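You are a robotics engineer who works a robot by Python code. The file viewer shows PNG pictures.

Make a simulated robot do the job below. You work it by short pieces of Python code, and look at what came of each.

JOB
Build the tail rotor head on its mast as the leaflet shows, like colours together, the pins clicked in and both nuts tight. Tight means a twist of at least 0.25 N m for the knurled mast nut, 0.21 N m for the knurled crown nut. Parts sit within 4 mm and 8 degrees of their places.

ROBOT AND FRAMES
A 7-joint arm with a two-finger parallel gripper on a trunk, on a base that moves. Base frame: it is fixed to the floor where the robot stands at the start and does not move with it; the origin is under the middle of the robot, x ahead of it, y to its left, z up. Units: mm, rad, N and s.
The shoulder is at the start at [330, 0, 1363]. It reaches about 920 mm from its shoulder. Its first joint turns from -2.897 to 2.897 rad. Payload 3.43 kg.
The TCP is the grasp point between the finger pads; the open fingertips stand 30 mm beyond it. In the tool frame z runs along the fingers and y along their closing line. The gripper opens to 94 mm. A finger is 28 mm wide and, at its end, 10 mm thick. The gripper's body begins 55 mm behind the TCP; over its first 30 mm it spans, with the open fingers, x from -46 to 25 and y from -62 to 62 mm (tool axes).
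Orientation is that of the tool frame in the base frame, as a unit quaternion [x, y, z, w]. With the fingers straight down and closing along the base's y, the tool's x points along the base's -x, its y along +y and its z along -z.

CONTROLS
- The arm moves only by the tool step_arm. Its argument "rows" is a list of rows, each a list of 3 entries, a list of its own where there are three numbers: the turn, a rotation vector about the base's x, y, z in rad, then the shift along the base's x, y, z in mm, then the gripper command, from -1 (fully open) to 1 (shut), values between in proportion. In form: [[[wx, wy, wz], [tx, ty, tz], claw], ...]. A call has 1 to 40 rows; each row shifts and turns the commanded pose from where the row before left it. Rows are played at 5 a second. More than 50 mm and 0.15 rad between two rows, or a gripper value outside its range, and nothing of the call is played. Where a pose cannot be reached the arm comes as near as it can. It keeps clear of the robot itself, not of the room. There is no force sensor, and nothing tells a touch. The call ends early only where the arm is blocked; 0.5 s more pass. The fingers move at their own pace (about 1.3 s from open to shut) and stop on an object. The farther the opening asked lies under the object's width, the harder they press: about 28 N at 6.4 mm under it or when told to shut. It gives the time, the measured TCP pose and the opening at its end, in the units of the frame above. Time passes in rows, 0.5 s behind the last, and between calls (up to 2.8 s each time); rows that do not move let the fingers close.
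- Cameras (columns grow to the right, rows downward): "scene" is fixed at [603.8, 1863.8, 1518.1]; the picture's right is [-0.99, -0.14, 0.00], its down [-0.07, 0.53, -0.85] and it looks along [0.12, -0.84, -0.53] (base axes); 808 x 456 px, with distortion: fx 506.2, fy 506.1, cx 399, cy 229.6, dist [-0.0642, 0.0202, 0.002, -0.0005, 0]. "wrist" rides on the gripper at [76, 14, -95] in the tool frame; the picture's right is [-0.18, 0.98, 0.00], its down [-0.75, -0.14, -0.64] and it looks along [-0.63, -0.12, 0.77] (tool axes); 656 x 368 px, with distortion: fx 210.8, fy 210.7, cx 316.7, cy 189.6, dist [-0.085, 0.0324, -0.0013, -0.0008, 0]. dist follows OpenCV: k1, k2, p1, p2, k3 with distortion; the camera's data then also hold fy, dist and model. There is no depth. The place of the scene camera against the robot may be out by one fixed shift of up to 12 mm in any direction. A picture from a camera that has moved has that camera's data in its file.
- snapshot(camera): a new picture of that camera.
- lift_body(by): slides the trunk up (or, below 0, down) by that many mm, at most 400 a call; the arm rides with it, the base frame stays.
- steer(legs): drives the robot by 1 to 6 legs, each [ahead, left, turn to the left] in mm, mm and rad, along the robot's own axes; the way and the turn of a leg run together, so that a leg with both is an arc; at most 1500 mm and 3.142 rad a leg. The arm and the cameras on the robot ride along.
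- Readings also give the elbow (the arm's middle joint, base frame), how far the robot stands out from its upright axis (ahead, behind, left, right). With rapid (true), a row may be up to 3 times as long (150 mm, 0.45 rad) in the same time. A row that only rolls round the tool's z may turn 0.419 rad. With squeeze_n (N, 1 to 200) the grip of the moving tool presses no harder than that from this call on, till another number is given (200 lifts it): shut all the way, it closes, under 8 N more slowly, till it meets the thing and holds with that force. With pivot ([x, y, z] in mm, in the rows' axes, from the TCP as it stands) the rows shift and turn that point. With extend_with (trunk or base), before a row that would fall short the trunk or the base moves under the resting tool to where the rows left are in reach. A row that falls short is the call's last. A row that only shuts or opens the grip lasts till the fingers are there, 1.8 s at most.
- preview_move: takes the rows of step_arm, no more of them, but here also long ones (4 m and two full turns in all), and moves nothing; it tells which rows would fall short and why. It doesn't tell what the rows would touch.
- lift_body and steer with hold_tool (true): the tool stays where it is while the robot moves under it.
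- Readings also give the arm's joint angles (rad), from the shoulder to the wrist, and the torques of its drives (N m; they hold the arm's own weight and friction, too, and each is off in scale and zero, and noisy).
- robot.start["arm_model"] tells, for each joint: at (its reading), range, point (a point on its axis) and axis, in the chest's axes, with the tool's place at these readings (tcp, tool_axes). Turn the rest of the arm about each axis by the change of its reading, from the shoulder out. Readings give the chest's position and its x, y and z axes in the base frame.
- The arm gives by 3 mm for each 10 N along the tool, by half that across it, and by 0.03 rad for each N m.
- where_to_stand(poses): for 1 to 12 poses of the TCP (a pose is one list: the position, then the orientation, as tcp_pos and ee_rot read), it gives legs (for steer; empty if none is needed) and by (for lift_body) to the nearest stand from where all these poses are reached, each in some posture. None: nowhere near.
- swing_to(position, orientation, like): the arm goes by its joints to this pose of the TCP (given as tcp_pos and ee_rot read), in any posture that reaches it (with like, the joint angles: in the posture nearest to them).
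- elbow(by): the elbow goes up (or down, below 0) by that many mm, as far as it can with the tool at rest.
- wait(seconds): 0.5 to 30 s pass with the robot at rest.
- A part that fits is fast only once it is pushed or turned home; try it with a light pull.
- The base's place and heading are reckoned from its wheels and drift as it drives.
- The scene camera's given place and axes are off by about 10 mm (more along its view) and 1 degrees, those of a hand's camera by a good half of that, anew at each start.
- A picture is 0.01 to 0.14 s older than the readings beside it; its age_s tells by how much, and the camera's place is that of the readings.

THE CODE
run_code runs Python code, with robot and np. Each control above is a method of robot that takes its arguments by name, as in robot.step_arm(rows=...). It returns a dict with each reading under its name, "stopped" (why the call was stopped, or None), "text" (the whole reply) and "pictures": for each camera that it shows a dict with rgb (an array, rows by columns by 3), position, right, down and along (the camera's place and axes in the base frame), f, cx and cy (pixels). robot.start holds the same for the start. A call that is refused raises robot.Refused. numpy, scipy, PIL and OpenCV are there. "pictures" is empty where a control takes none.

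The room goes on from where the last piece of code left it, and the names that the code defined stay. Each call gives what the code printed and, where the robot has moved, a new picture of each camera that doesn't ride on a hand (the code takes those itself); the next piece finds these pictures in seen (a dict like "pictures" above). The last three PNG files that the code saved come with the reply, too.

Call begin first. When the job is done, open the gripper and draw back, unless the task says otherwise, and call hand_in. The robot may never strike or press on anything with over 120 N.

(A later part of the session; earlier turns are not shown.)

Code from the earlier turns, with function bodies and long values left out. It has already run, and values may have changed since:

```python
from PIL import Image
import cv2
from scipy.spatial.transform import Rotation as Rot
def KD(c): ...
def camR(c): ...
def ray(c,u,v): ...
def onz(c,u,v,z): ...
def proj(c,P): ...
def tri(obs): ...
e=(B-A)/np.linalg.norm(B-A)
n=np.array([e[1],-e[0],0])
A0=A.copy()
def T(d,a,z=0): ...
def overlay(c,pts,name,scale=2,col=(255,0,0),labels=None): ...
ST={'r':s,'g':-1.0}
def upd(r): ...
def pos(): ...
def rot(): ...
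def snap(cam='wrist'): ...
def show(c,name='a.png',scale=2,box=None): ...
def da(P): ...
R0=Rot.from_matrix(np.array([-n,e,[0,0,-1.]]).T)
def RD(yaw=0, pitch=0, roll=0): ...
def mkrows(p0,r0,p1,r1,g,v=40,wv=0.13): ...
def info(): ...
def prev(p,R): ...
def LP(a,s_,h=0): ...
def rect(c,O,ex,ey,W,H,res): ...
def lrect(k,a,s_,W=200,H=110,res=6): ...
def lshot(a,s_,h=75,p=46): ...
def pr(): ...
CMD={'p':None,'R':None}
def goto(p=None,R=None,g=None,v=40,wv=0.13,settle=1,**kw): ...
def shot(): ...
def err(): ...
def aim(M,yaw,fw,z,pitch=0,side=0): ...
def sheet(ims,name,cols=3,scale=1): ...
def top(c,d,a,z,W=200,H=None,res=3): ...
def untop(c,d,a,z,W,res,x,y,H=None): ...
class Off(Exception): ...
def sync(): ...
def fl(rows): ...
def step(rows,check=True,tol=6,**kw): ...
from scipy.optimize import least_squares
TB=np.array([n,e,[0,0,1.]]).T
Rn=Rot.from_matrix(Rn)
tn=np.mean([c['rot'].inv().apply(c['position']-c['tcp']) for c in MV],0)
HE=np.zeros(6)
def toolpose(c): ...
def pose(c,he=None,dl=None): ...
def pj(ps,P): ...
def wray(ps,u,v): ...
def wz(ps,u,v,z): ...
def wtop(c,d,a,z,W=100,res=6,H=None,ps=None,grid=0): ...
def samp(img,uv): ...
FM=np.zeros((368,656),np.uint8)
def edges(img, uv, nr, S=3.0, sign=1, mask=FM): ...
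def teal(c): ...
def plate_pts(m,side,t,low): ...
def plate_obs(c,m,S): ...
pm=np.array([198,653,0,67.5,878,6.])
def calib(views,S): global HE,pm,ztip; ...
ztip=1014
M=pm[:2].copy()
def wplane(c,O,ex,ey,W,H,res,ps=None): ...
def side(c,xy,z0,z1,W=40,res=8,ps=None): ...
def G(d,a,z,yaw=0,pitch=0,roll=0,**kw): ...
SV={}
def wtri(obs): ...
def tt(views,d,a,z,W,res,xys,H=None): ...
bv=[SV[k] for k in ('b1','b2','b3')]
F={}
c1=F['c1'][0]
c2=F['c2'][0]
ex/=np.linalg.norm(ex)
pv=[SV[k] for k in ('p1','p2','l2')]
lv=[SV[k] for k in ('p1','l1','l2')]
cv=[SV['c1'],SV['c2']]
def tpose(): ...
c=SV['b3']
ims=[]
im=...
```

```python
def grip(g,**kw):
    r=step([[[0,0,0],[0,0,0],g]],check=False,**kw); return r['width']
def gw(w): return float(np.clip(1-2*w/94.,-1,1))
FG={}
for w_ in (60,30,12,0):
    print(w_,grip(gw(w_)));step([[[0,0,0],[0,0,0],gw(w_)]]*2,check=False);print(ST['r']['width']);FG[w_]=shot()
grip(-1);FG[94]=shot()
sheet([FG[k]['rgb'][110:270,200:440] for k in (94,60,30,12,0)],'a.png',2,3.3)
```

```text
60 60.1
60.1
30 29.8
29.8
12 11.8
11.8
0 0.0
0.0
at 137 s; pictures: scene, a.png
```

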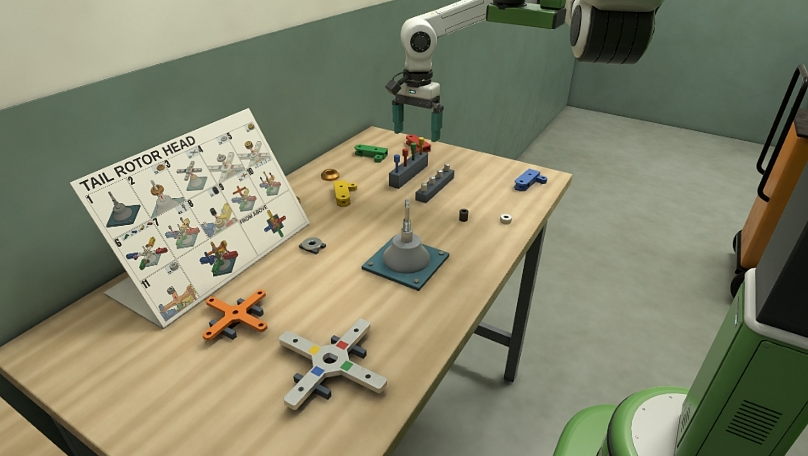

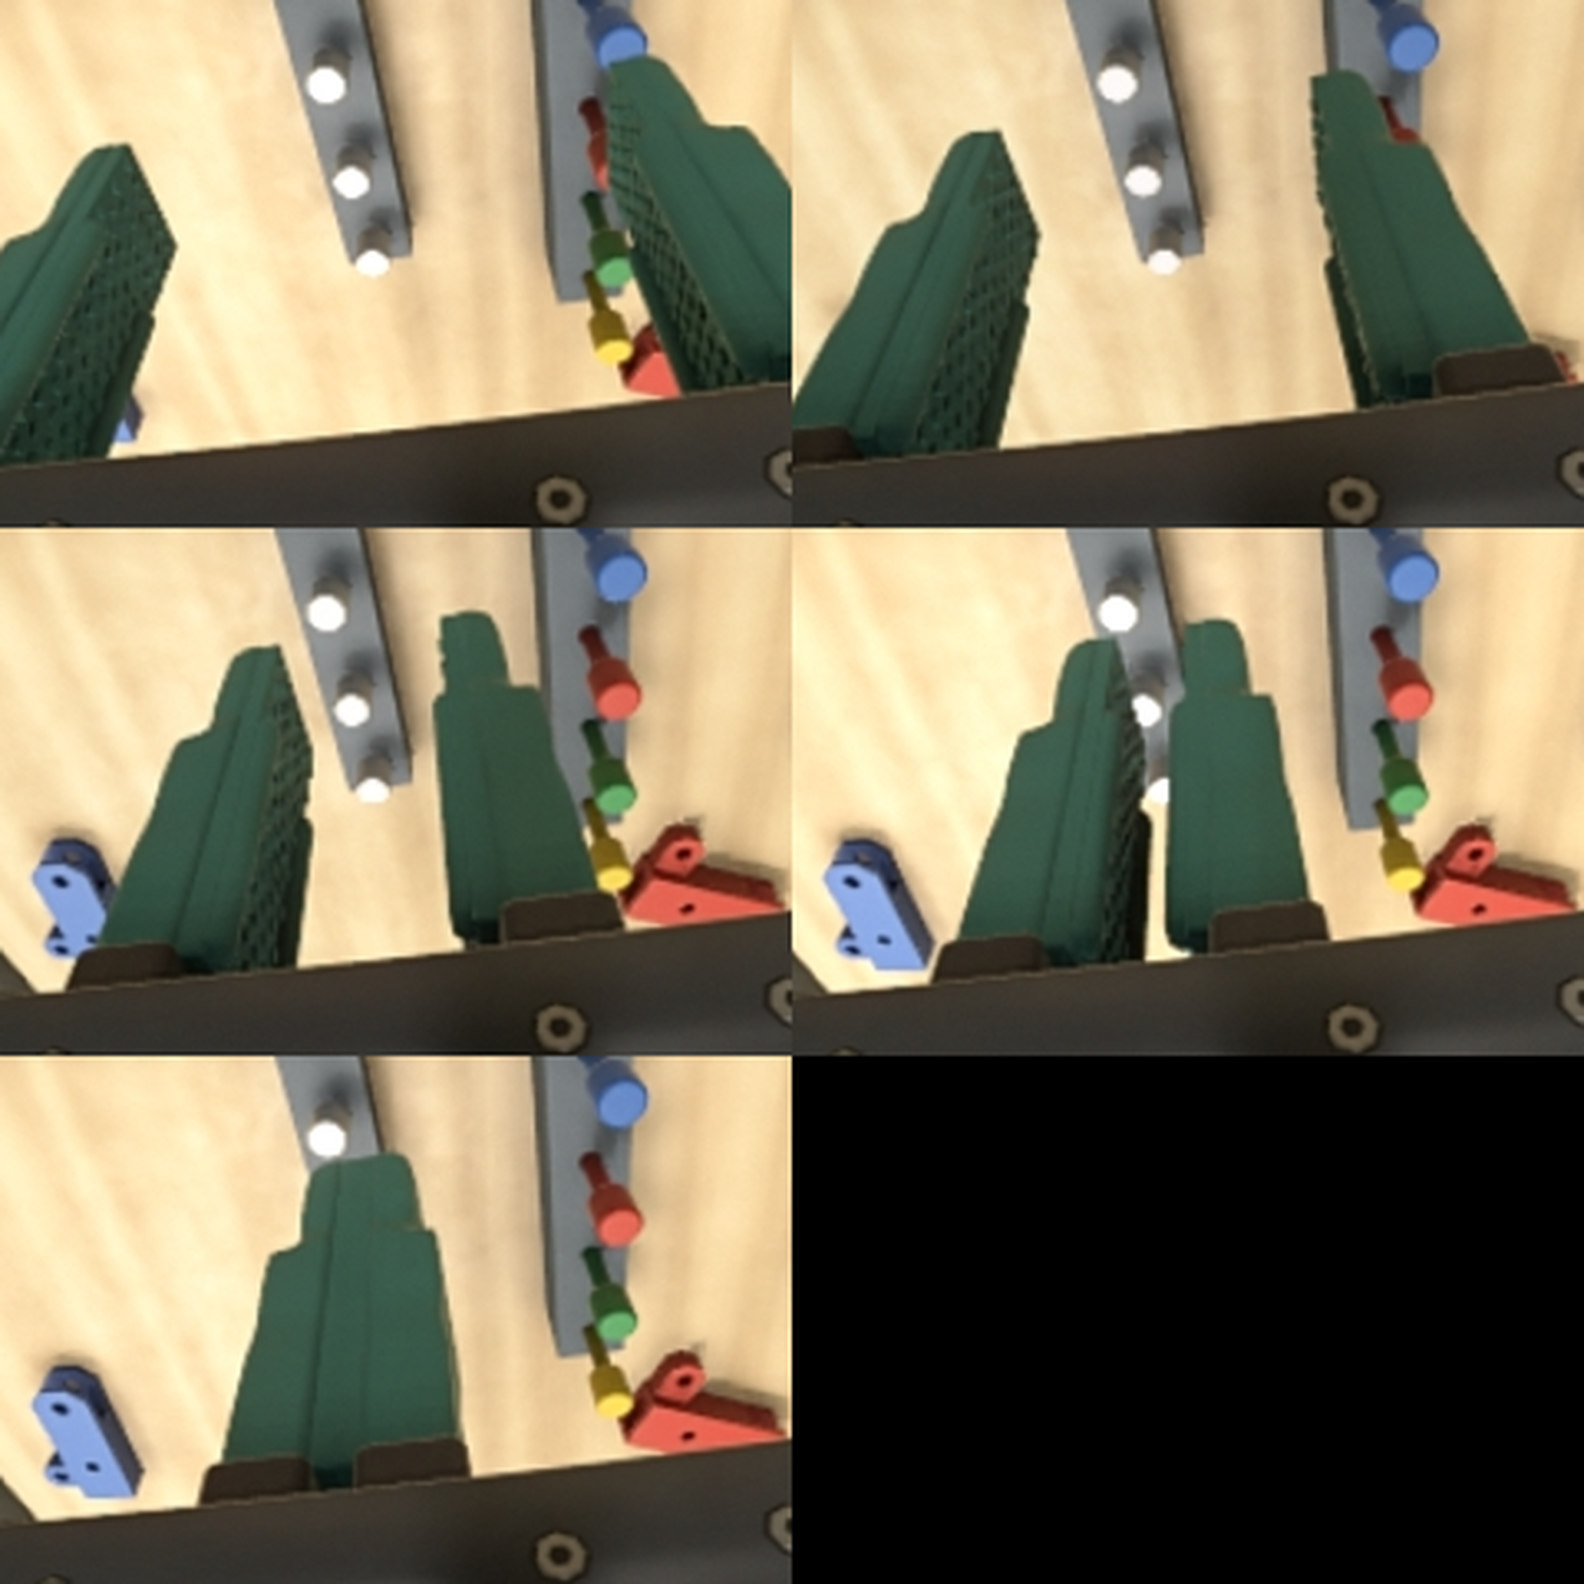

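```python
def fc(xy): return np.array([200+(xy[0]%792+.5)/3.3-.5,110+(xy[1]%528+.5)/3.3-.5])
Rc,tc=tpose()
def ftri(sg,L): return wtri([((Rc,tc-[0,sg*w_/2,0]),fc(xy)) for w_,xy in L])
print(ftri(-1,[(93.9,(128,144)),(60.1,(999,130)),(29.8,(277,645)),(11.8,(1116,639))]))
print(ftri(1,[(93.9,(610,66)),(60.1,(1311,76)),(29.8,(441,615)),(11.8,(1186,624))]))
print(ftri(-1,[(93.9,(177,245)),(60.1,(1040,234)),(29.8,(312,755))]))
print('rail',ftri(-1,[(93.9,(153,318)),(60.1,(1029,308)),(29.8,(311,826)),(11.8,(1151,820))]))
print('step',ftri(1,[(93.9,(745,128)),(60.1,(1425,146)),(29.8,(536,688)),(11.8,(1272,696)),(0,(435,1231))]))
```

```text
(array([12.85, -0.85, 28.51]), [[0.1, 0.0], [-0.3, 0.1], [0.5, 0.2], [-0.3, -0.3]])
(array([13.03,  1.54, 28.64]), [[-0.2, -1.1], [0.2, 0.1], [-0.1, 0.7], [0.1, 0.3]])
(array([-14.97,  -1.27,  29.78]), [[0.1, 0.2], [-0.2, 0.3], [0.1, -0.5]])
rail (array([-11.6 ,   2.09,   1.75]), [[0.2, 0.2], [-0.4, -0.0], [0.3, -0.1], [-0.1, -0.2]])
step (array([14.01, 14.53, -2.49]), [[0.2, 0.2], [0.2, -0.2], [-0.4, -0.0], [-1.1, 0.2], [1.1, -0.2]])
at 137 s; pictures: none, as the robot has not moved
```

```python
G(330,560,1100,-45)
def drive(dd,da_):
    h=ST['r']['robot x, y, heading'][2];v=n*dd+e*da_
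    r=upd(robot.steer(legs=[[float(v[0]*np.cos(h)+v[1]*np.sin(h)),float(-v[0]*np.sin(h)+v[1]*np.cos(h)),0.]]));sync()
    print('chest',da(r['chest position']).round(1),r['robot x, y, heading'],r['trunk travel left (down, up)'])
drive(90,-110);info()
ZOFF=0.
def T(d,a,z=0): return A0+n*d+e*a+np.array([0,0,z+ZOFF])
def da(P): P=np.array(P,float); return np.array([(P-A0)@n,(P-A0)@e,P[2]-ZOFF])
def fitplate(views,Ss=(9,4,2),m0=None):
    m=pm.copy() if m0 is None else m0.copy()
    for S in Ss:
        obs=[plate_obs(c,m,S) for c in views]
        def f(x):
            mm=m.copy();mm[[0,1,2,4]]=x
            return np.concatenate([((pj(pose(c),plate_pts(mm,*o[:3])[0])-o[3])*o[4]).sum(1) for c,o in zip(views,obs)])
        R=least_squares(f,m[[0,1,2,4]],loss='soft_l1',f_scale=.3);m[[0,1,2,4]]=R.x
    return m,np.sqrt(np.mean(R.fun**2)),len(R.fun)
RV=[]
for yaw in (0,-90,-180):
    goto(*aim(M,yaw,-15,1085),wv=0.14);RV.append(shot());info();m,rms,k=fitplate(RV[-1:]);print((m-pm).round(3),rms,k)
```

```text
chest [   1.4  383.3 1354.5] [125.8, 945.7, -0.388] [-550.0, 60.0]
t 140.6 tcp [ 420.7  448.3 1098.9] yaw -45.1 z [-0.009 -0.002 -1.   ] w 93.9 q [0.759, 1.691, -1.82, 1.848, -1.515, 1.304, -1.288] elb [ 293.  155. 1393.]
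t 143.3 tcp [ 183.6  653.9 1085.3] yaw 0.0 z [-0.002 -0.002 -1.   ] w 93.9 q [0.07, 1.639, -1.815, 2.183, -1.655, 1.333, -1.026] elb [ 372.  395. 1370.]
[1.423 0.533 0.002 0.    0.455 0.   ] 0.09588580720778624 70
t 146.1 tcp [ 200.   668.5 1085.6] yaw -90.3 z [-0.001 -0.002 -1.   ] w 93.9 q [0.077, 1.583, -1.773, 2.119, -1.665, 1.391, 0.482] elb [ 370.  393. 1352.]
[ 1.227e+00  5.200e-02 -1.000e-03  0.000e+00 -2.200e-01  0.000e+00] 0.11639534313047677 73
t 149.1 tcp [ 215.1  653.3 1085.8] yaw -179.8 z [ 0.    -0.002 -1.   ] w 93.9 q [0.154, 1.504, -1.726, 2.128, -1.709, 1.477, 1.984] elb [ 370.  362. 1327.]
[ 5.54e-01 -1.58e+00  1.00e-03  0.00e+00 -6.67e-01  0.00e+00] 0.10726436807873242 79
at 149 s; pictures: scene
```

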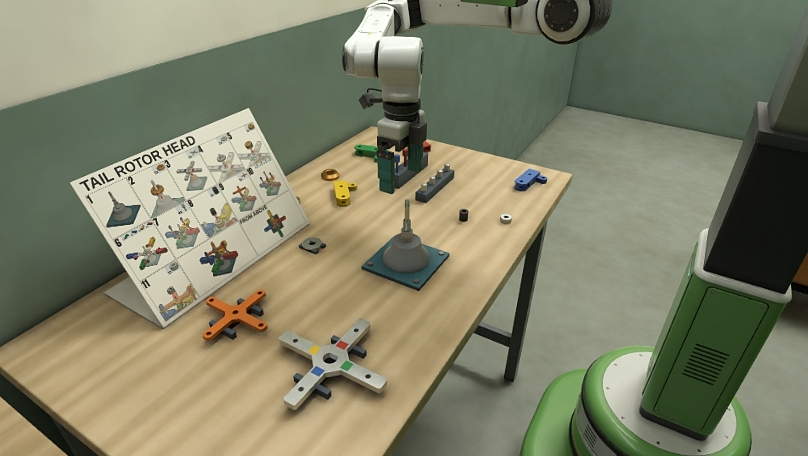

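```python
def reframe(dd,da_,dyaw=0.):
    global A0,n,e,TB,R0
    Pm=T(M[0]+dd,M[1]+da_,0)-[0,0,ZOFF];Q=Rot.from_rotvec([0,0,dyaw]);n=Q.apply(n);e=Q.apply(e)
    A0=Pm-n*M[0]-e*M[1];TB=np.array([n,e,[0,0,1.]]).T;R0=Rot.from_matrix(np.array([-n,e,[0,0,-1.]]).T)
_shot=shot
def shot():
    c=_shot();toolpose(c);c['cmd']=da(CMD['p']);return c
reframe(1.0,-0.4)
G(350,520,1080,-90,wv=0.14);G(520,440,1020,-45)
for nm,(d,a,z,yaw) in dict(k1=(585,395,950,0),k2=(585,395,950,-90),n1=(570,500,960,0)).items():
    try:
        G(d,a,z,yaw,wv=0.14);SV[nm]=shot();info()
    except Off as ex: print(nm,ex)
sheet([SV[k] for k in ('k1','k2','n1') if k in SV],'a.png',2,1.2)
sheet([wtop(SV[k],595,395,872,80,7) for k in ('k1','k2','n1') if k in SV],'b.png',3)
```

```text
t 155.9 tcp [584.1 395.8 950.3] yaw 0.2 z [ 0.  0. -1.] w 93.9 q [0.545, 1.372, -1.897, 0.997, -1.564, 1.19, -2.66] elb [ 328.  230. 1277.]
t 158.9 tcp [584.3 396.  950.4] yaw -89.8 z [-0.003  0.002 -1.   ] w 93.9 q [0.541, 1.375, -1.904, 0.991, -1.553, 1.189, -1.094] elb [ 329.  232. 1279.]
t 161.7 tcp [568.9 501.2 960.3] yaw 0.2 z [-0.002 -0.002 -1.   ] w 93.9 q [0.379, 1.393, -1.895, 1.04, -1.566, 1.204, -2.454] elb [ 350.  287. 1285.]
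at 162 s; pictures: scene, a.png, b.png
```

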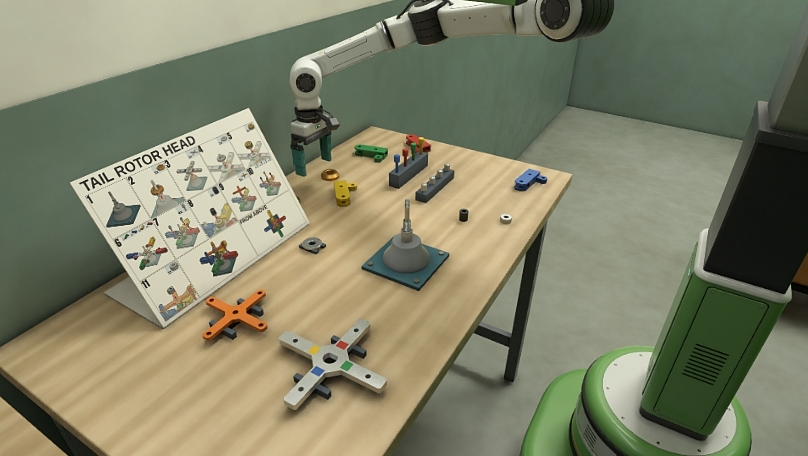

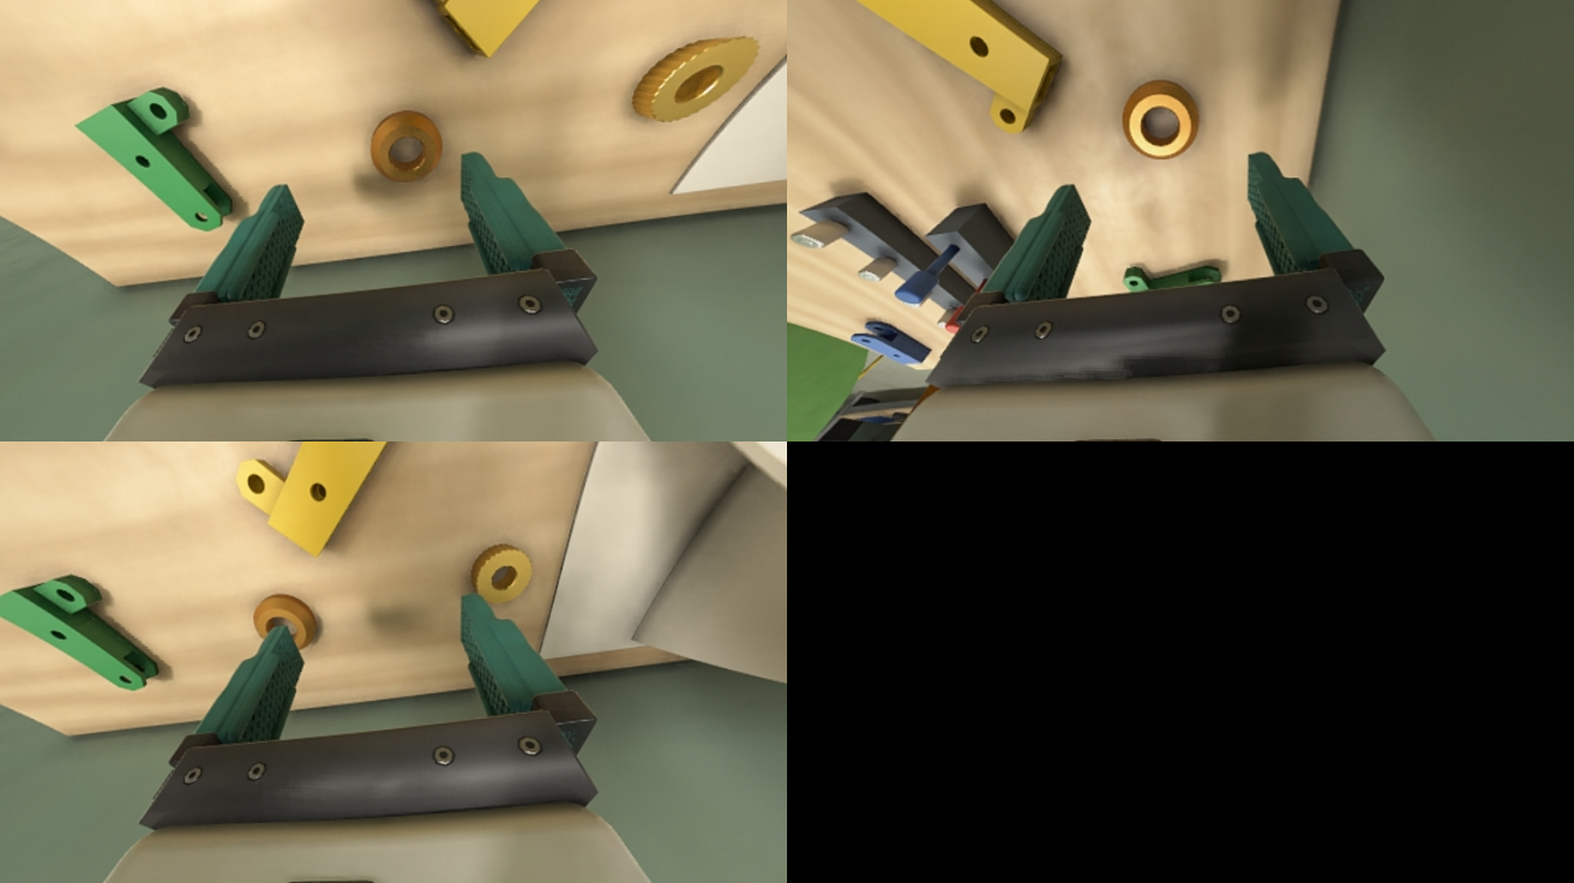

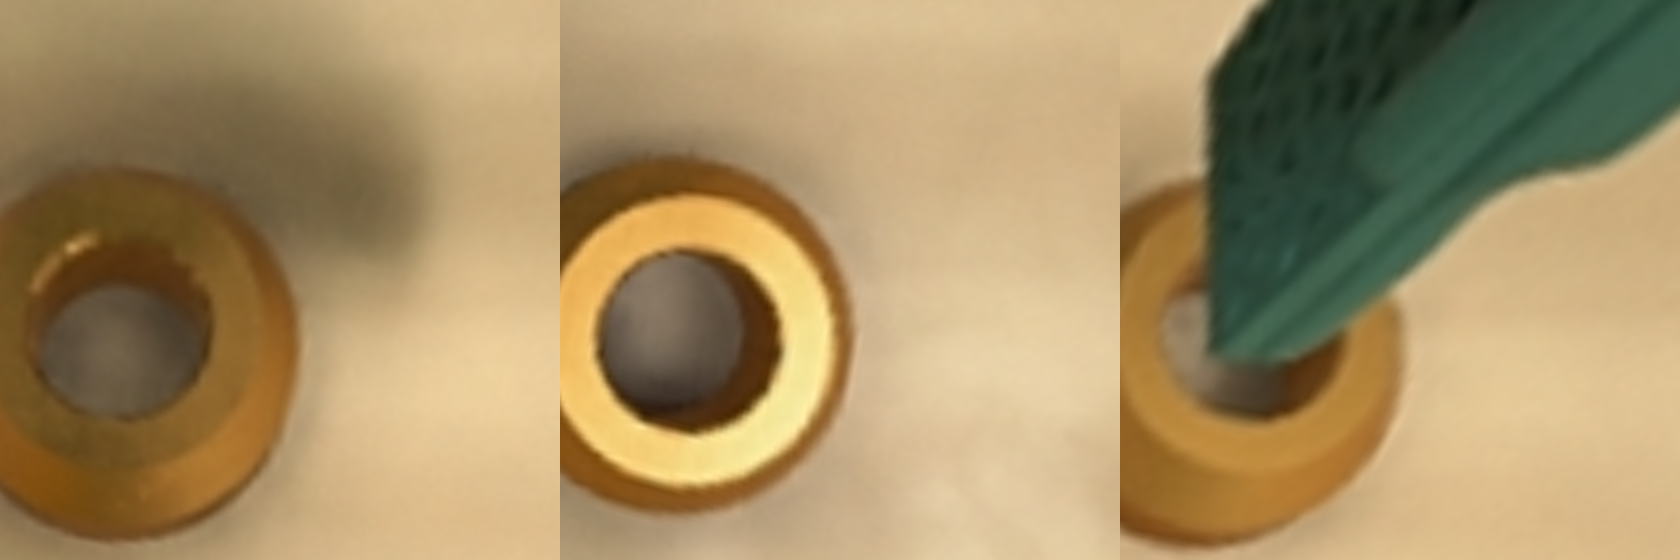

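```python
def fimg(c):
    if 'f' not in c or 'fl' not in c: c['fl']=np.sqrt(c['rgb'].astype(float)/255)*255*0+c['rgb'].astype(float)
    return c['fl']
def circ(cx,cy,z,r,an): return np.c_[cx+r*np.cos(an),cy+r*np.sin(an),np.full(len(an),z)]
def fitc(views,x0,rings,free,Ss=(2.5,1.5,1.2),pss=None,mask=FM,gmin=8,ret=False):
    # x0: [d,a,z,r0,r1..]; rings: list of (dz, index of radius, (ang0,ang1) relative to the direction away from the camera or None)
    x=np.array(x0,float);pss=pss or [pose(c) for c in views]
    for S in Ss:
        obs=[]
        for c,ps in zip(views,pss):
            aw=np.arctan2(x[1]-ps[1][1],x[0]-ps[1][0])
            for dz,ri,ar in rings:
                an=np.linspace(0,2*np.pi,60,endpoint=False) if ar is None else aw+np.radians(np.concatenate([np.arange(ar[i],ar[i+1]+1,5) for i in range(0,len(ar),2)]))
                uv=pj(ps,circ(x[0],x[1],x[2]+dz,x[3+ri],an));tv=pj(ps,circ(x[0],x[1],x[2]+dz,x[3+ri],an+.01))-uv
                nr=np.c_[tv[:,1],-tv[:,0]];nr/=np.linalg.norm(nr,axis=1)[:,None]
                out,g,ok=edges(fimg(c),uv,nr,S,mask=mask);ok&=g>gmin
                obs.append((ps,dz,ri,an[ok],out[ok],nr[ok]))
        def f(y):
            xx=x.copy();xx[free]=y
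            return np.concatenate([((pj(ps,circ(xx[0],xx[1],xx[2]+dz,xx[3+ri],an))-o)*nr).sum(1) for ps,dz,ri,an,o,nr in obs])
        R=least_squares(f,x[free],loss='cauchy',f_scale=.3);x[free]=R.x
    print('fit',x.round(2),'med %.2f'%np.median(abs(R.fun)),len(R.fun))
    return x
def draw(c,curves,ps=None,box=None,scale=6,cols=None):
    ps=ps or pose(c);uvs=[pj(ps,P) for P in curves]
    if box is None:
        al=np.vstack(uvs);lo=al.min(0)-12;hi=al.max(0)+12;box=[int(max(0,lo[0])),int(max(0,lo[1])),int(min(656,hi[0])),int(min(368,hi[1]))]
    im=cv2.resize(c['rgb'][box[1]:box[3],box[0]:box[2]],None,fx=scale,fy=scale,interpolation=cv2.INTER_CUBIC)
    for i,uv in enumerate(uvs):
        q=(uv-box[:2]+.5)*scale-.5;col=cols[i] if cols else (255,0,255)
        for p in q: cv2.circle(im,(int(round(p[0])),int(round(p[1]))),1,col,-1)
    return im
AN=np.linspace(0,2*np.pi,48,endpoint=False)
kv=[SV['k1'],SV['k2']]
P,rs=tt(kv,595,395,872,80,7,[(120,326),(690,341)]);print(P,rs)
x=fitc(kv,[*P,13,20.5],[(0,0,None),(0,1,None)],[0,1,2,3,4])
cone=x
x2=fitc(kv,[*x[:2],866,27],[(0,0,(60,110,250,300))],[3])
sheet([draw(c,[circ(*x[:3],x[3],AN),circ(*x[:3],x[4],AN),circ(*x[:2],862.5,x2[3],AN)],scale=8) for c in kv],'a.png',2)
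sheet([wtop(SV[k],580,580,878,80,7) for k in ('k1','n1')]+[side(SV['k2'],x[:2],840,900,70,8)],'b.png',3)
```

```text
[586.65 417.72 876.02] [[-0.0, 0.0], [-0.0, -0.0]]
fit [586.75 417.8  875.76  13.06  20.15] med 0.17 199
fit [586.75 417.8  866.    26.59] med 0.28 43
at 162 s; pictures: a.png, b.png
```

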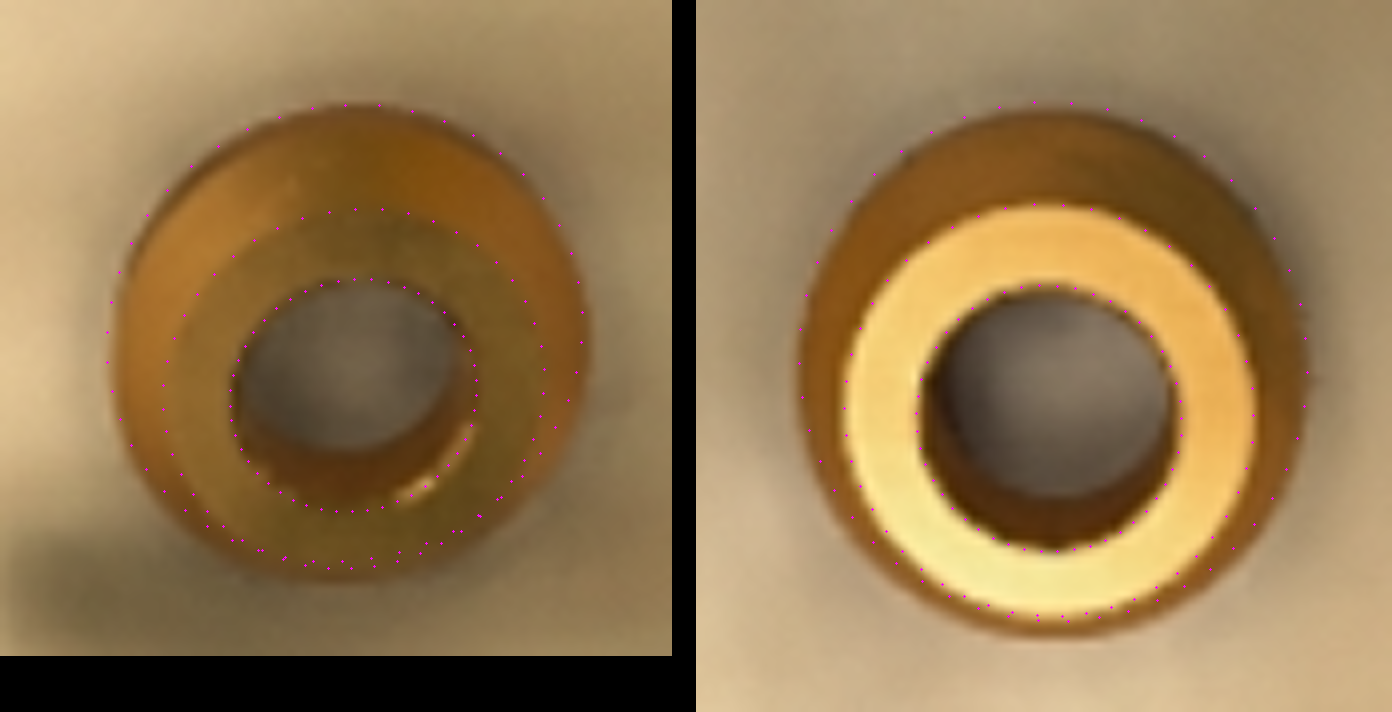

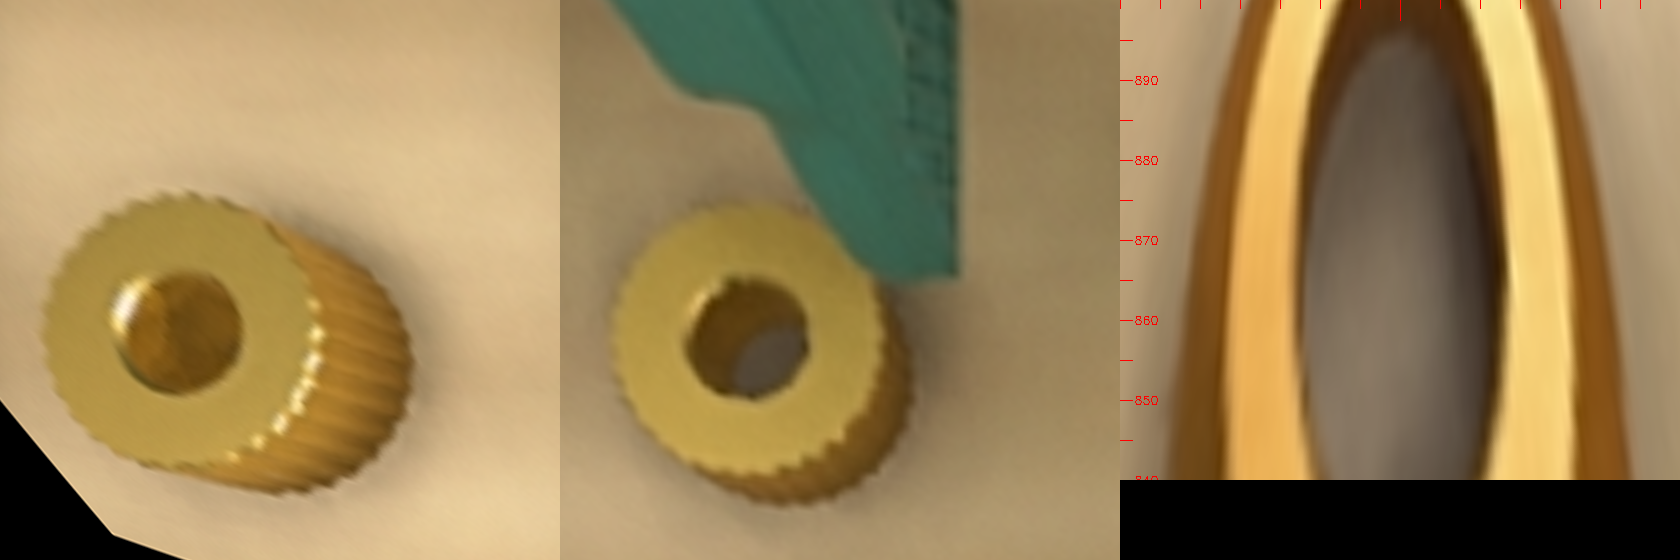

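```python
def rd(): return da(pos())
def cm(): return da(CMD['p'])
def rel(dd=0,da_=0,dz=0,dyaw=0,g=None,v=40,wv=0.13,**kw):
    return goto(CMD['p']+n*dd+e*da_+[0,0,dz],Rot.from_rotvec([0,0,np.radians(dyaw)])*CMD['R'],g,v,wv,**kw)
def tq(): return np.array(ST['r']['joint torques'])
G(cone[0],cone[1],940,0,g=gw(70));G(cone[0],cone[1],905,0,v=15);err()
c=shot()
for z in (898,895,893,892,891,890,889):
    G(cone[0],cone[1],z,0,v=4);print(z,rd().round(1),tq(),ST['r']['width'])
    if rd()[2]-z>2.2: break
c2=shot();sheet([c,c2],'a.png',1,2)
```

```text
read-cmd [-1.3  0.4  0.1] [ 0.02  0.11 -0.2 ]
898 [585.5 418.4 897.5] [ 8.700e-01  2.195e+01  8.690e+00  1.520e+00  1.000e+00  1.400e-01
 -1.000e-02] 69.8
895 [584.6 417.6 894.4] [ 0.87 22.97  8.89  2.12  1.    0.07  0.12] 69.8
893 [585.6 418.6 892.4] [ 1.18 22.47  8.27  0.72  1.03  0.07 -0.08] 69.8
892 [586.5 418.3 891.6] [ 0.49 22.31  9.56  1.26  1.06  0.09 -0.04] 69.8
891 [586.1 418.6 889.6] [ 0.5  21.83  9.11  1.51  1.03  0.12 -0.06] 69.8
890 [586.2 418.6 889.5] [4.100e-01 2.225e+01 9.010e+00 1.170e+00 8.700e-01 2.700e-01 2.000e-02] 69.8
889 [586.  418.3 889.5] [ 1.08 20.39  7.78  1.63  0.8   0.36  0.04] 69.8
at 167 s; pictures: scene, a.png
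```

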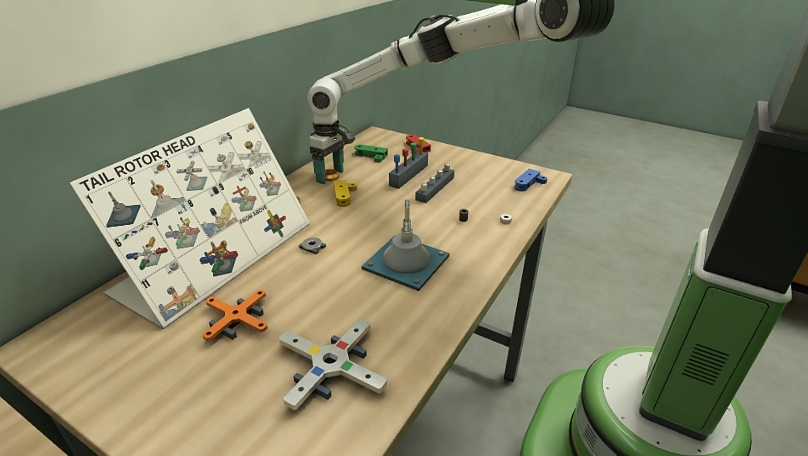

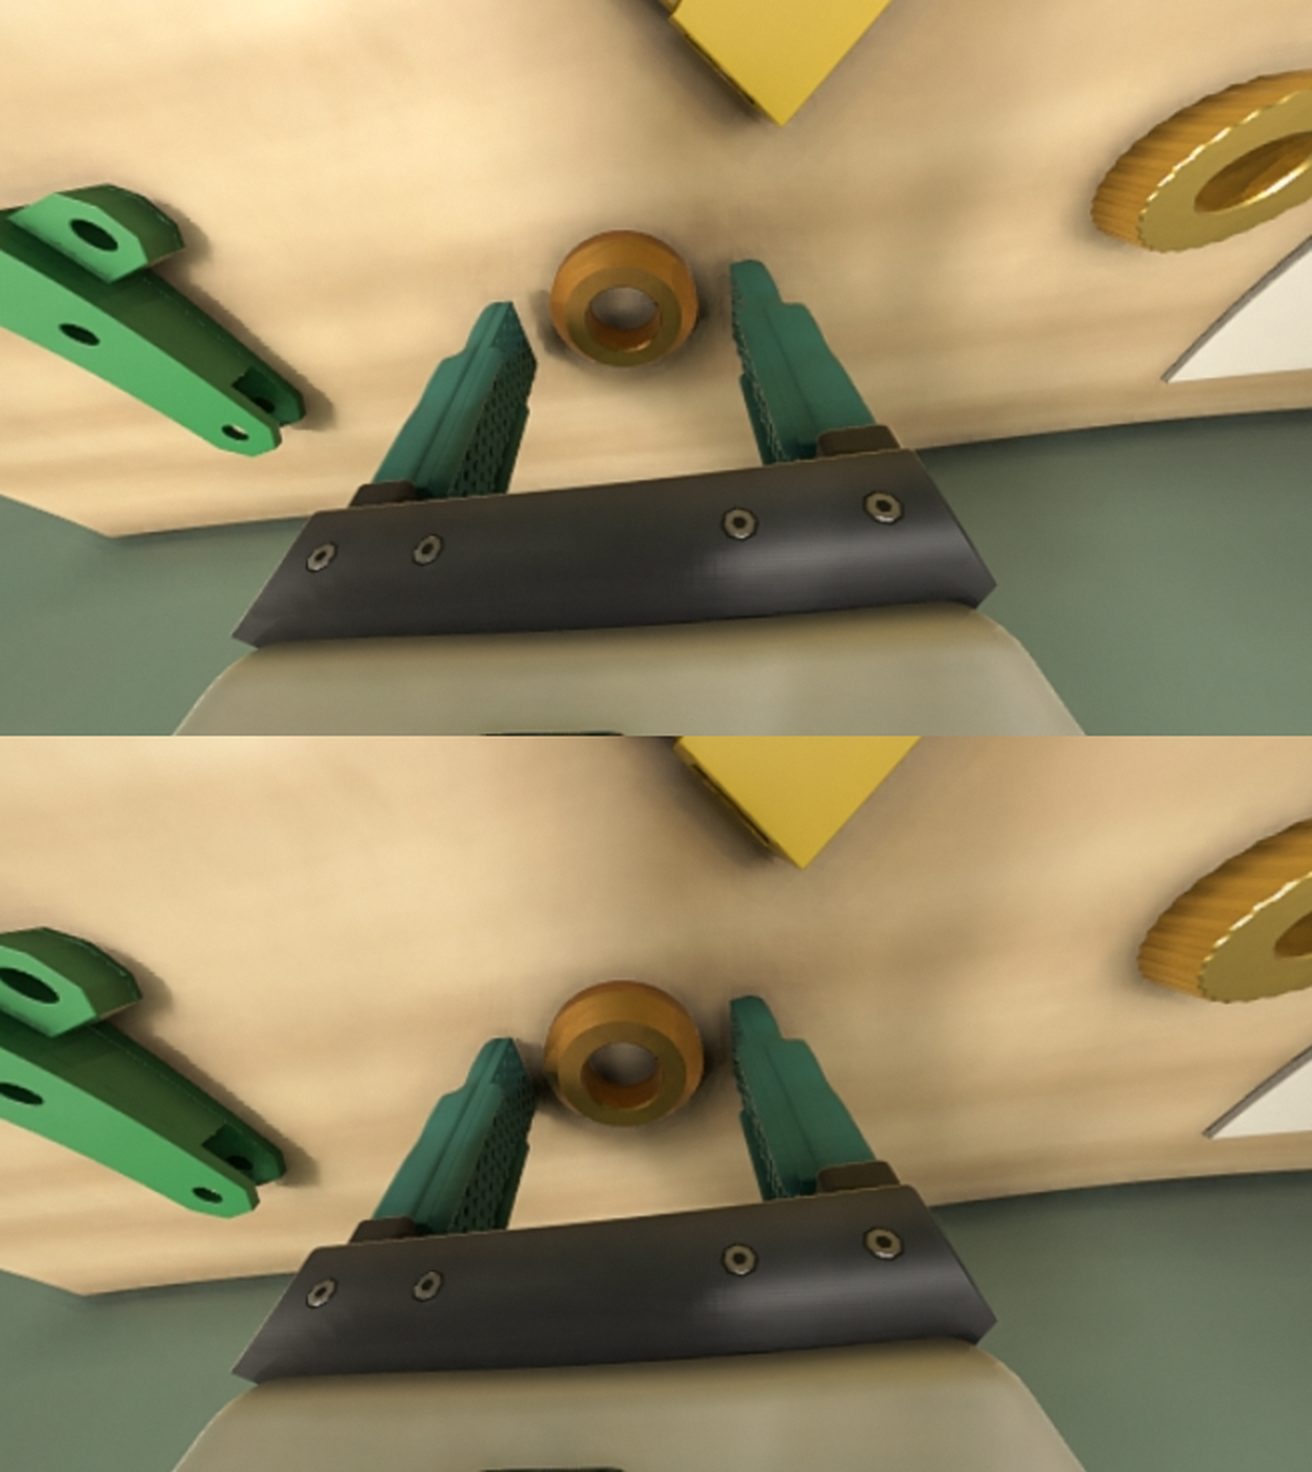

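```python
np.set_printoptions(suppress=True,precision=3,linewidth=160)
G(cone[0]+.5,cone[1]-.3,891.5,0,v=4);print(rd(),tq())
print(grip(1,squeeze_n=20));cg=shot();print(rd(),tq())
rel(dz=15,v=5);rel(dz=60,v=20);c=shot();print(ST['r']['width'])
def inhand(c,x0,rings,free,**kw):
    # fit in a frame that is the tool's, flipped so that z is up: (-x,y,-z)
    return fitc([c],x0,rings,free,pss=[hpose()],mask=None,**kw)
FL=np.diag([-1.,1,-1])
def hpose(): R_,t_=tpose();return FL@R_,FL@t_
zh=cone[2]-da(cg['tcp'])[2];print(zh)
xh=inhand(c,[0,0,zh,13.06,20.15],[(0,0,None),(0,1,None)],[0,1])
xh2=inhand(c,[0,0,zh,13.06,20.15],[(0,0,None),(0,1,None)],[0,1,2])
sheet([draw(cc,[circ(*xh[:3],xh[3],AN),circ(*xh[:3],xh[4],AN)],hpose(),box=[240,100,400,220],scale=5) for cc in (cg,c)],'a.png',2)
```

```text
[586.148 417.289 891.   ] [ 0.88 22.48  9.14  1.33  1.04  0.24  0.04]
51.5
[586.354 417.049 891.1  ] [ 1.35 21.76  8.9   0.87  1.12  0.09 -0.06]
51.5
-15.343935591894933
fit [  0.52   0.24 -15.34  13.06  20.15] med 0.23 82
fit [  0.93   0.13 -16.14  13.06  20.15] med 0.19 84
at 172 s; pictures: scene, a.png
```

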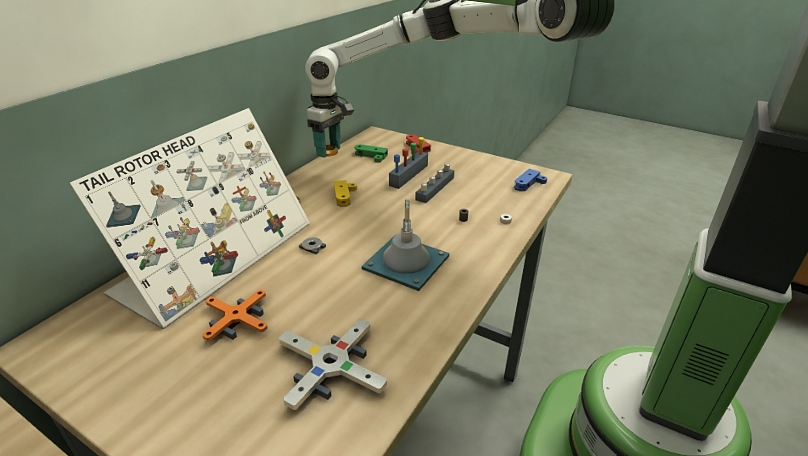

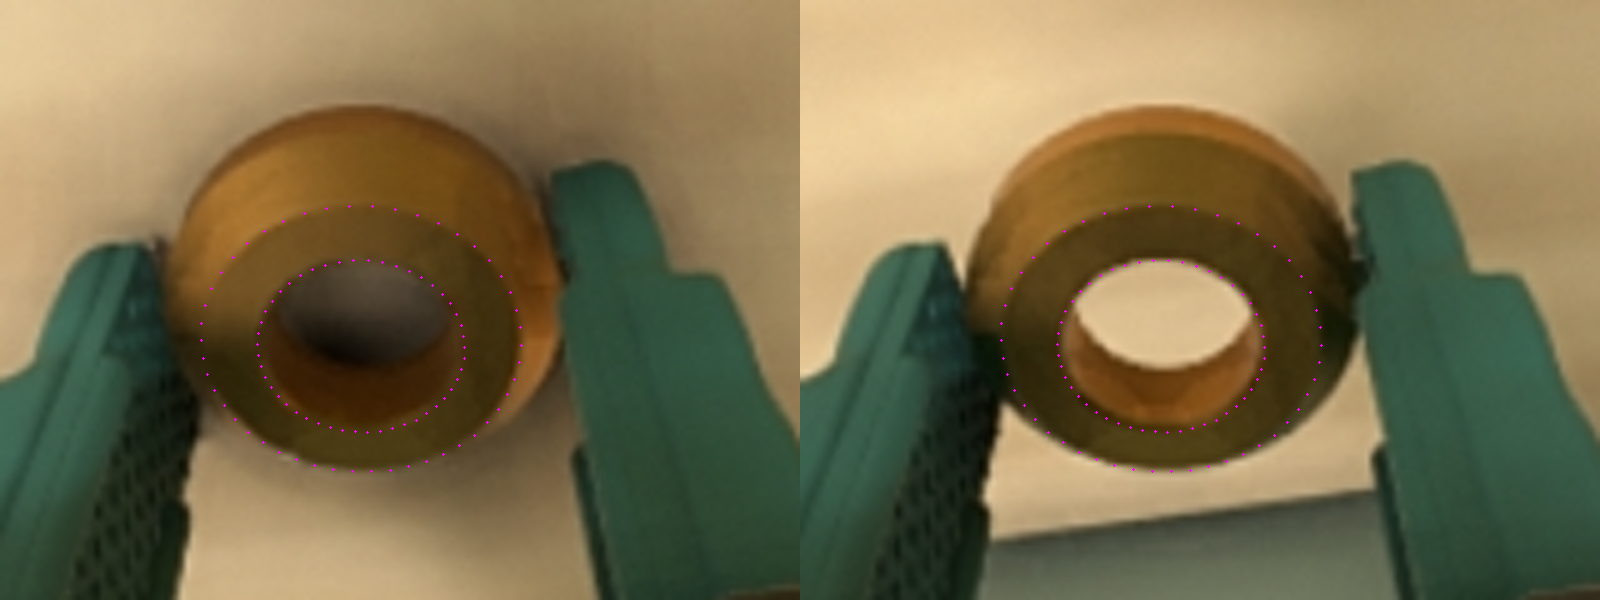

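```python
import itertools
BODY=np.array([(100,368),(110,315),(140,255),(155,240),(240,243),(445,205),(480,205),(503,228),(503,300),(560,368)])
def hmask(w_,held=()):
    m=np.zeros((368,656),np.uint8);cv2.fillPoly(m,[BODY],1);hp=hpose()
    def hull(P): cv2.fillConvexPoly(m,cv2.convexHull(pj(hp,P).round().astype(np.int32)),1)
    for sg in (-1,1):
        hull(np.array(list(itertools.product((-15,15),(sg*(w_/2-.5),sg*(w_/2+11)),(-30,0)))))
        hull(np.array(list(itertools.product((-15,15),(sg*(w_/2-2.5),sg*(w_/2+16)),(-3,10)))+list(itertools.product((-15,15),(sg*(w_/2-2.5),sg*(w_/2+22)),(50,)))))
    for P in held: hull(P)
    return cv2.dilate(m,np.ones((5,5),np.uint8))
def cyl(x,y,z0,z1,r): return np.vstack([circ(x,y,z0,r,AN),circ(x,y,z1,r,AN)])
def box3(xs,ys,zs): return np.array(list(itertools.product(xs,ys,zs)),float)
# generic edge features: dict(P=Nx3,Tn=Nx3,kind,sig)
def fcirc(cx,cy,z,r,an=AN,sig=.5): return dict(P=circ(cx,cy,z,r,an),Tn=np.c_[-np.sin(an),np.cos(an),0*an],sig=sig)
def fline(p,q,N=12,sig=.5):
    p=np.array(p,float);q=np.array(q,float);t=np.linspace(0,1,N)[:,None];return dict(P=p+(q-p)*t,Tn=np.tile((q-p)/np.linalg.norm(q-p),(N,1)),sig=sig)
def fsil(ps,xy,z0,z1,r,N=10,sig=.5):
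    v=np.array(xy)-ps[1][:2];D=np.linalg.norm(v);a0=np.arctan2(v[1],v[0]);b=np.pi/2+np.arcsin(min(1,r/D))
    return [fline([xy[0]+r*np.cos(a0+s_*b),xy[1]+r*np.sin(a0+s_*b),z0],[xy[0]+r*np.cos(a0+s_*b),xy[1]+r*np.sin(a0+s_*b),z1],N,sig) for s_ in (-1,1)]
def far(ps,xy,w=80,N=14,off=0):
    a0=np.arctan2(xy[1]-ps[1][1],xy[0]-ps[1][0]);return a0+np.radians(np.linspace(-w,w,N)+off)
def fplate(ps):
    side=np.repeat(np.arange(4),24);t=np.tile(np.linspace(-.92,.92,24),4)
    P,o,tg=plate_pts(pm,side,t,0*t);low=(((ps[1][:2]-P[:,:2])*o).sum(1)>0)*1.
    P,o,tg=plate_pts(pm,side,t,low);return dict(P=P,Tn=np.c_[tg,0*t],sig=.6,kind='teal',out=np.c_[o,0*t])
def ftip(ps): return [fcirc(*M,ztip-.7,4.7,far(ps,M,70,10),.35)]+fsil(ps,M,1003,1016,4.85,6,.5)
def measure(c,ps,f,S,mask,gmin=10):
    uv=pj(ps,f['P']);tv=pj(ps,f['P']+f['Tn']*.2)-uv;nr=np.c_[tv[:,1],-tv[:,0]];nr/=np.linalg.norm(nr,axis=1)[:,None]
    if f.get('kind')=='teal':
        nr*=np.sign((nr*(pj(ps,f['P']+f['out'])-uv)).sum(1))[:,None];out,g,ok=edges(teal(c),uv,nr,S,mask=mask);ok&=g>25
    else:
        out,g,ok=edges(fimg(c),uv,nr,S,mask=mask);ok&=g>f.get('gmin',gmin)
    ok&=((f['P']-ps[1])@ps[0])[:,2]>5
    return f['P'][ok],out[ok],nr[ok],f['sig']
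def locate(c,feats,held=(),Ss=(3,2,1.5),prior=(1.,1.,.8,2,2,2),vis=None,quiet=False):
    mask=hmask(c['w'],held);dl=c.get('dl',np.zeros(6)).copy()
    for S in Ss:
        ps=pose(c,dl=dl);obs=[measure(c,ps,f,S,mask) for f in feats(ps)]
        P=np.vstack([o[0] for o in obs]);U=np.vstack([o[1] for o in obs]);N=np.vstack([o[2] for o in obs]);sg=np.concatenate([np.full(len(o[0]),o[3]) for o in obs])
        def f(x):
            r=((pj(pose(c,dl=x),P)-U)*N).sum(1);r=np.sign(r)*.4*np.sqrt(np.log1p((r/.4)**2))
            return np.r_[r/sg,x/prior]
        R=least_squares(f,dl);dl=R.x
    c['dl']=dl;ps=pose(c);r=((pj(ps,P)-U)*N).sum(1)
    if not quiet: print('loc dl',dl.round(2),'n',len(r),'med %.2f'%np.median(abs(r)),'sd',np.sqrt(np.diag(np.linalg.inv(R.jac.T@R.jac)))[:3].round(2))
    if vis:
        Image.fromarray(draw(c,[P],ps,scale=5)).save(vis)
    return dl
def truetool(c):
    Rt,p=toolpose(c);dl=c.get('dl',np.zeros(6));return Rot.from_rotvec(dl[3:]*1e-3)*Rt,p+dl[:3]
def h2w(c,P):
    Rt,p=truetool(c);return p+Rt.apply(np.array(P,float)@FL)
def w2h(c,P):
    Rt,p=truetool(c);return Rt.inv().apply(np.array(P,float)-p)@FL
G(500,450,1085,0,v=30);G(M[0],M[1],1085,0,v=30);G(M[0],M[1],1060,0,v=10)
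c=shot();held=[cyl(.5,.2,-30,-15,27)]
xh=inhand(c,xh,[(0,0,None),(0,1,None)],[0,1])
locate(c,lambda ps:[fplate(ps)],held,vis='a.png');print(h2w(c,xh[:3])-[*M,0],rd()-[*M,0]);show(c,'b.png')
```

```text
fit [  0.54   0.24 -15.34  13.06  20.15] med 0.21 96
loc dl [-0.19  0.17  0.41  0.1   0.26 -0.93] n 69 med 0.08 sd [0.38 0.4  0.42]
[  -0.024    0.246 1045.201] [  -1.304    0.347 1060.9  ]
at 178 s; pictures: scene, a.png, b.png
```

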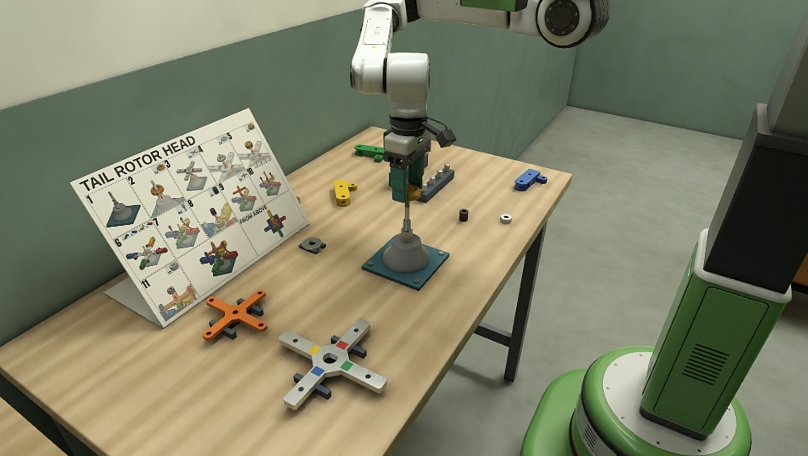

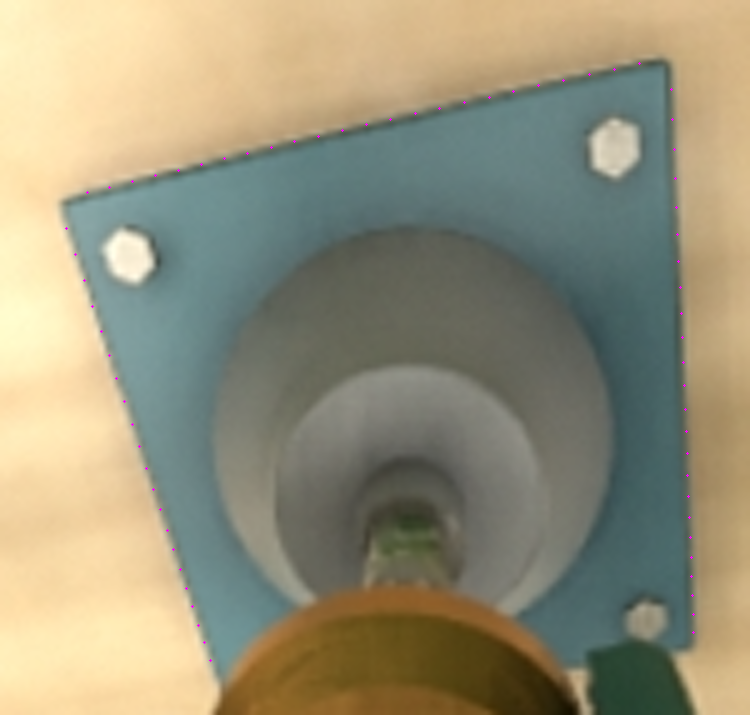

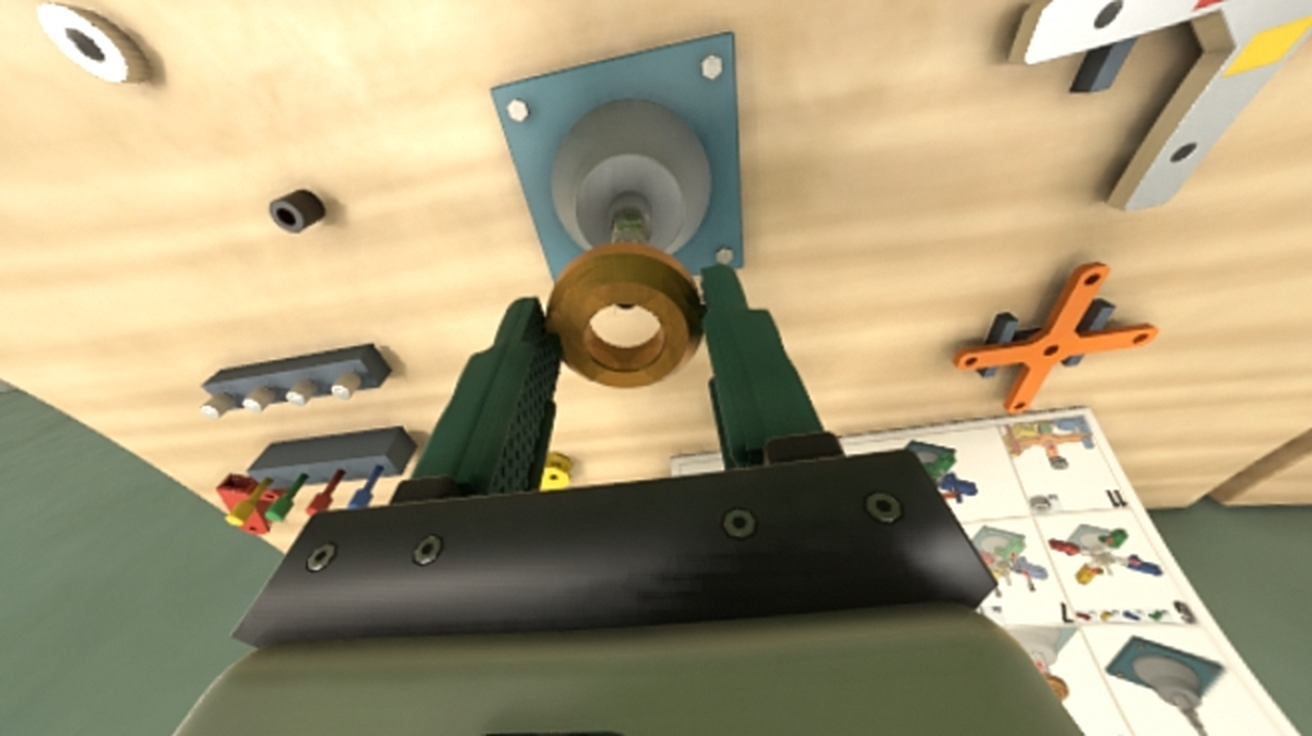

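```python
def look(held,ph,tip=True,vis=None):
    c=shot();locate(c,lambda ps:[fplate(ps)]+(ftip(ps) if tip else []),held,vis=vis)
    P=h2w(c,ph);Rt,_=truetool(c);z=Rt.apply([0,0,1])
    print('part',(P-[*M,0]).round(2),'read',(rd()-[*M,0]).round(1),'cmd',(cm()-[*M,0]).round(1),'tilt',(z[:2]*57.3).round(2),'tq',tq()[:5])
    return c,P
rel(dz=-50,v=8);c,P=look(held,xh[:3],vis='a.png')
rel(dz=-29,v=6);c,P=look(held,xh[:3]);show(c,'b.png')
```

```text
loc dl [ 0.35 -0.6  -0.02 -0.37 -0.26 -0.94] n 65 med 0.06 sd [0.29 0.32 0.33]
part [  0.29   0.02 994.73] read [  -0.8    0.1 1010.6] cmd [   0.    0. 1010.] tilt [-0.29 -0.05] tq [ 1.02 14.97 11.36  3.4   1.05]
loc dl [ 0.69 -0.63  0.42 -1.2  -0.02 -0.33] n 69 med 0.05 sd [0.23 0.09 0.29]
part [ -0.2   -1.24 966.12] read [ -1.5  -0.6 980.8] cmd [  0.   0. 981.] tilt [-0.18 -0.06] tq [ 0.34 14.75 10.98  3.81  1.06]
at 181 s; pictures: scene, a.png, b.png
```

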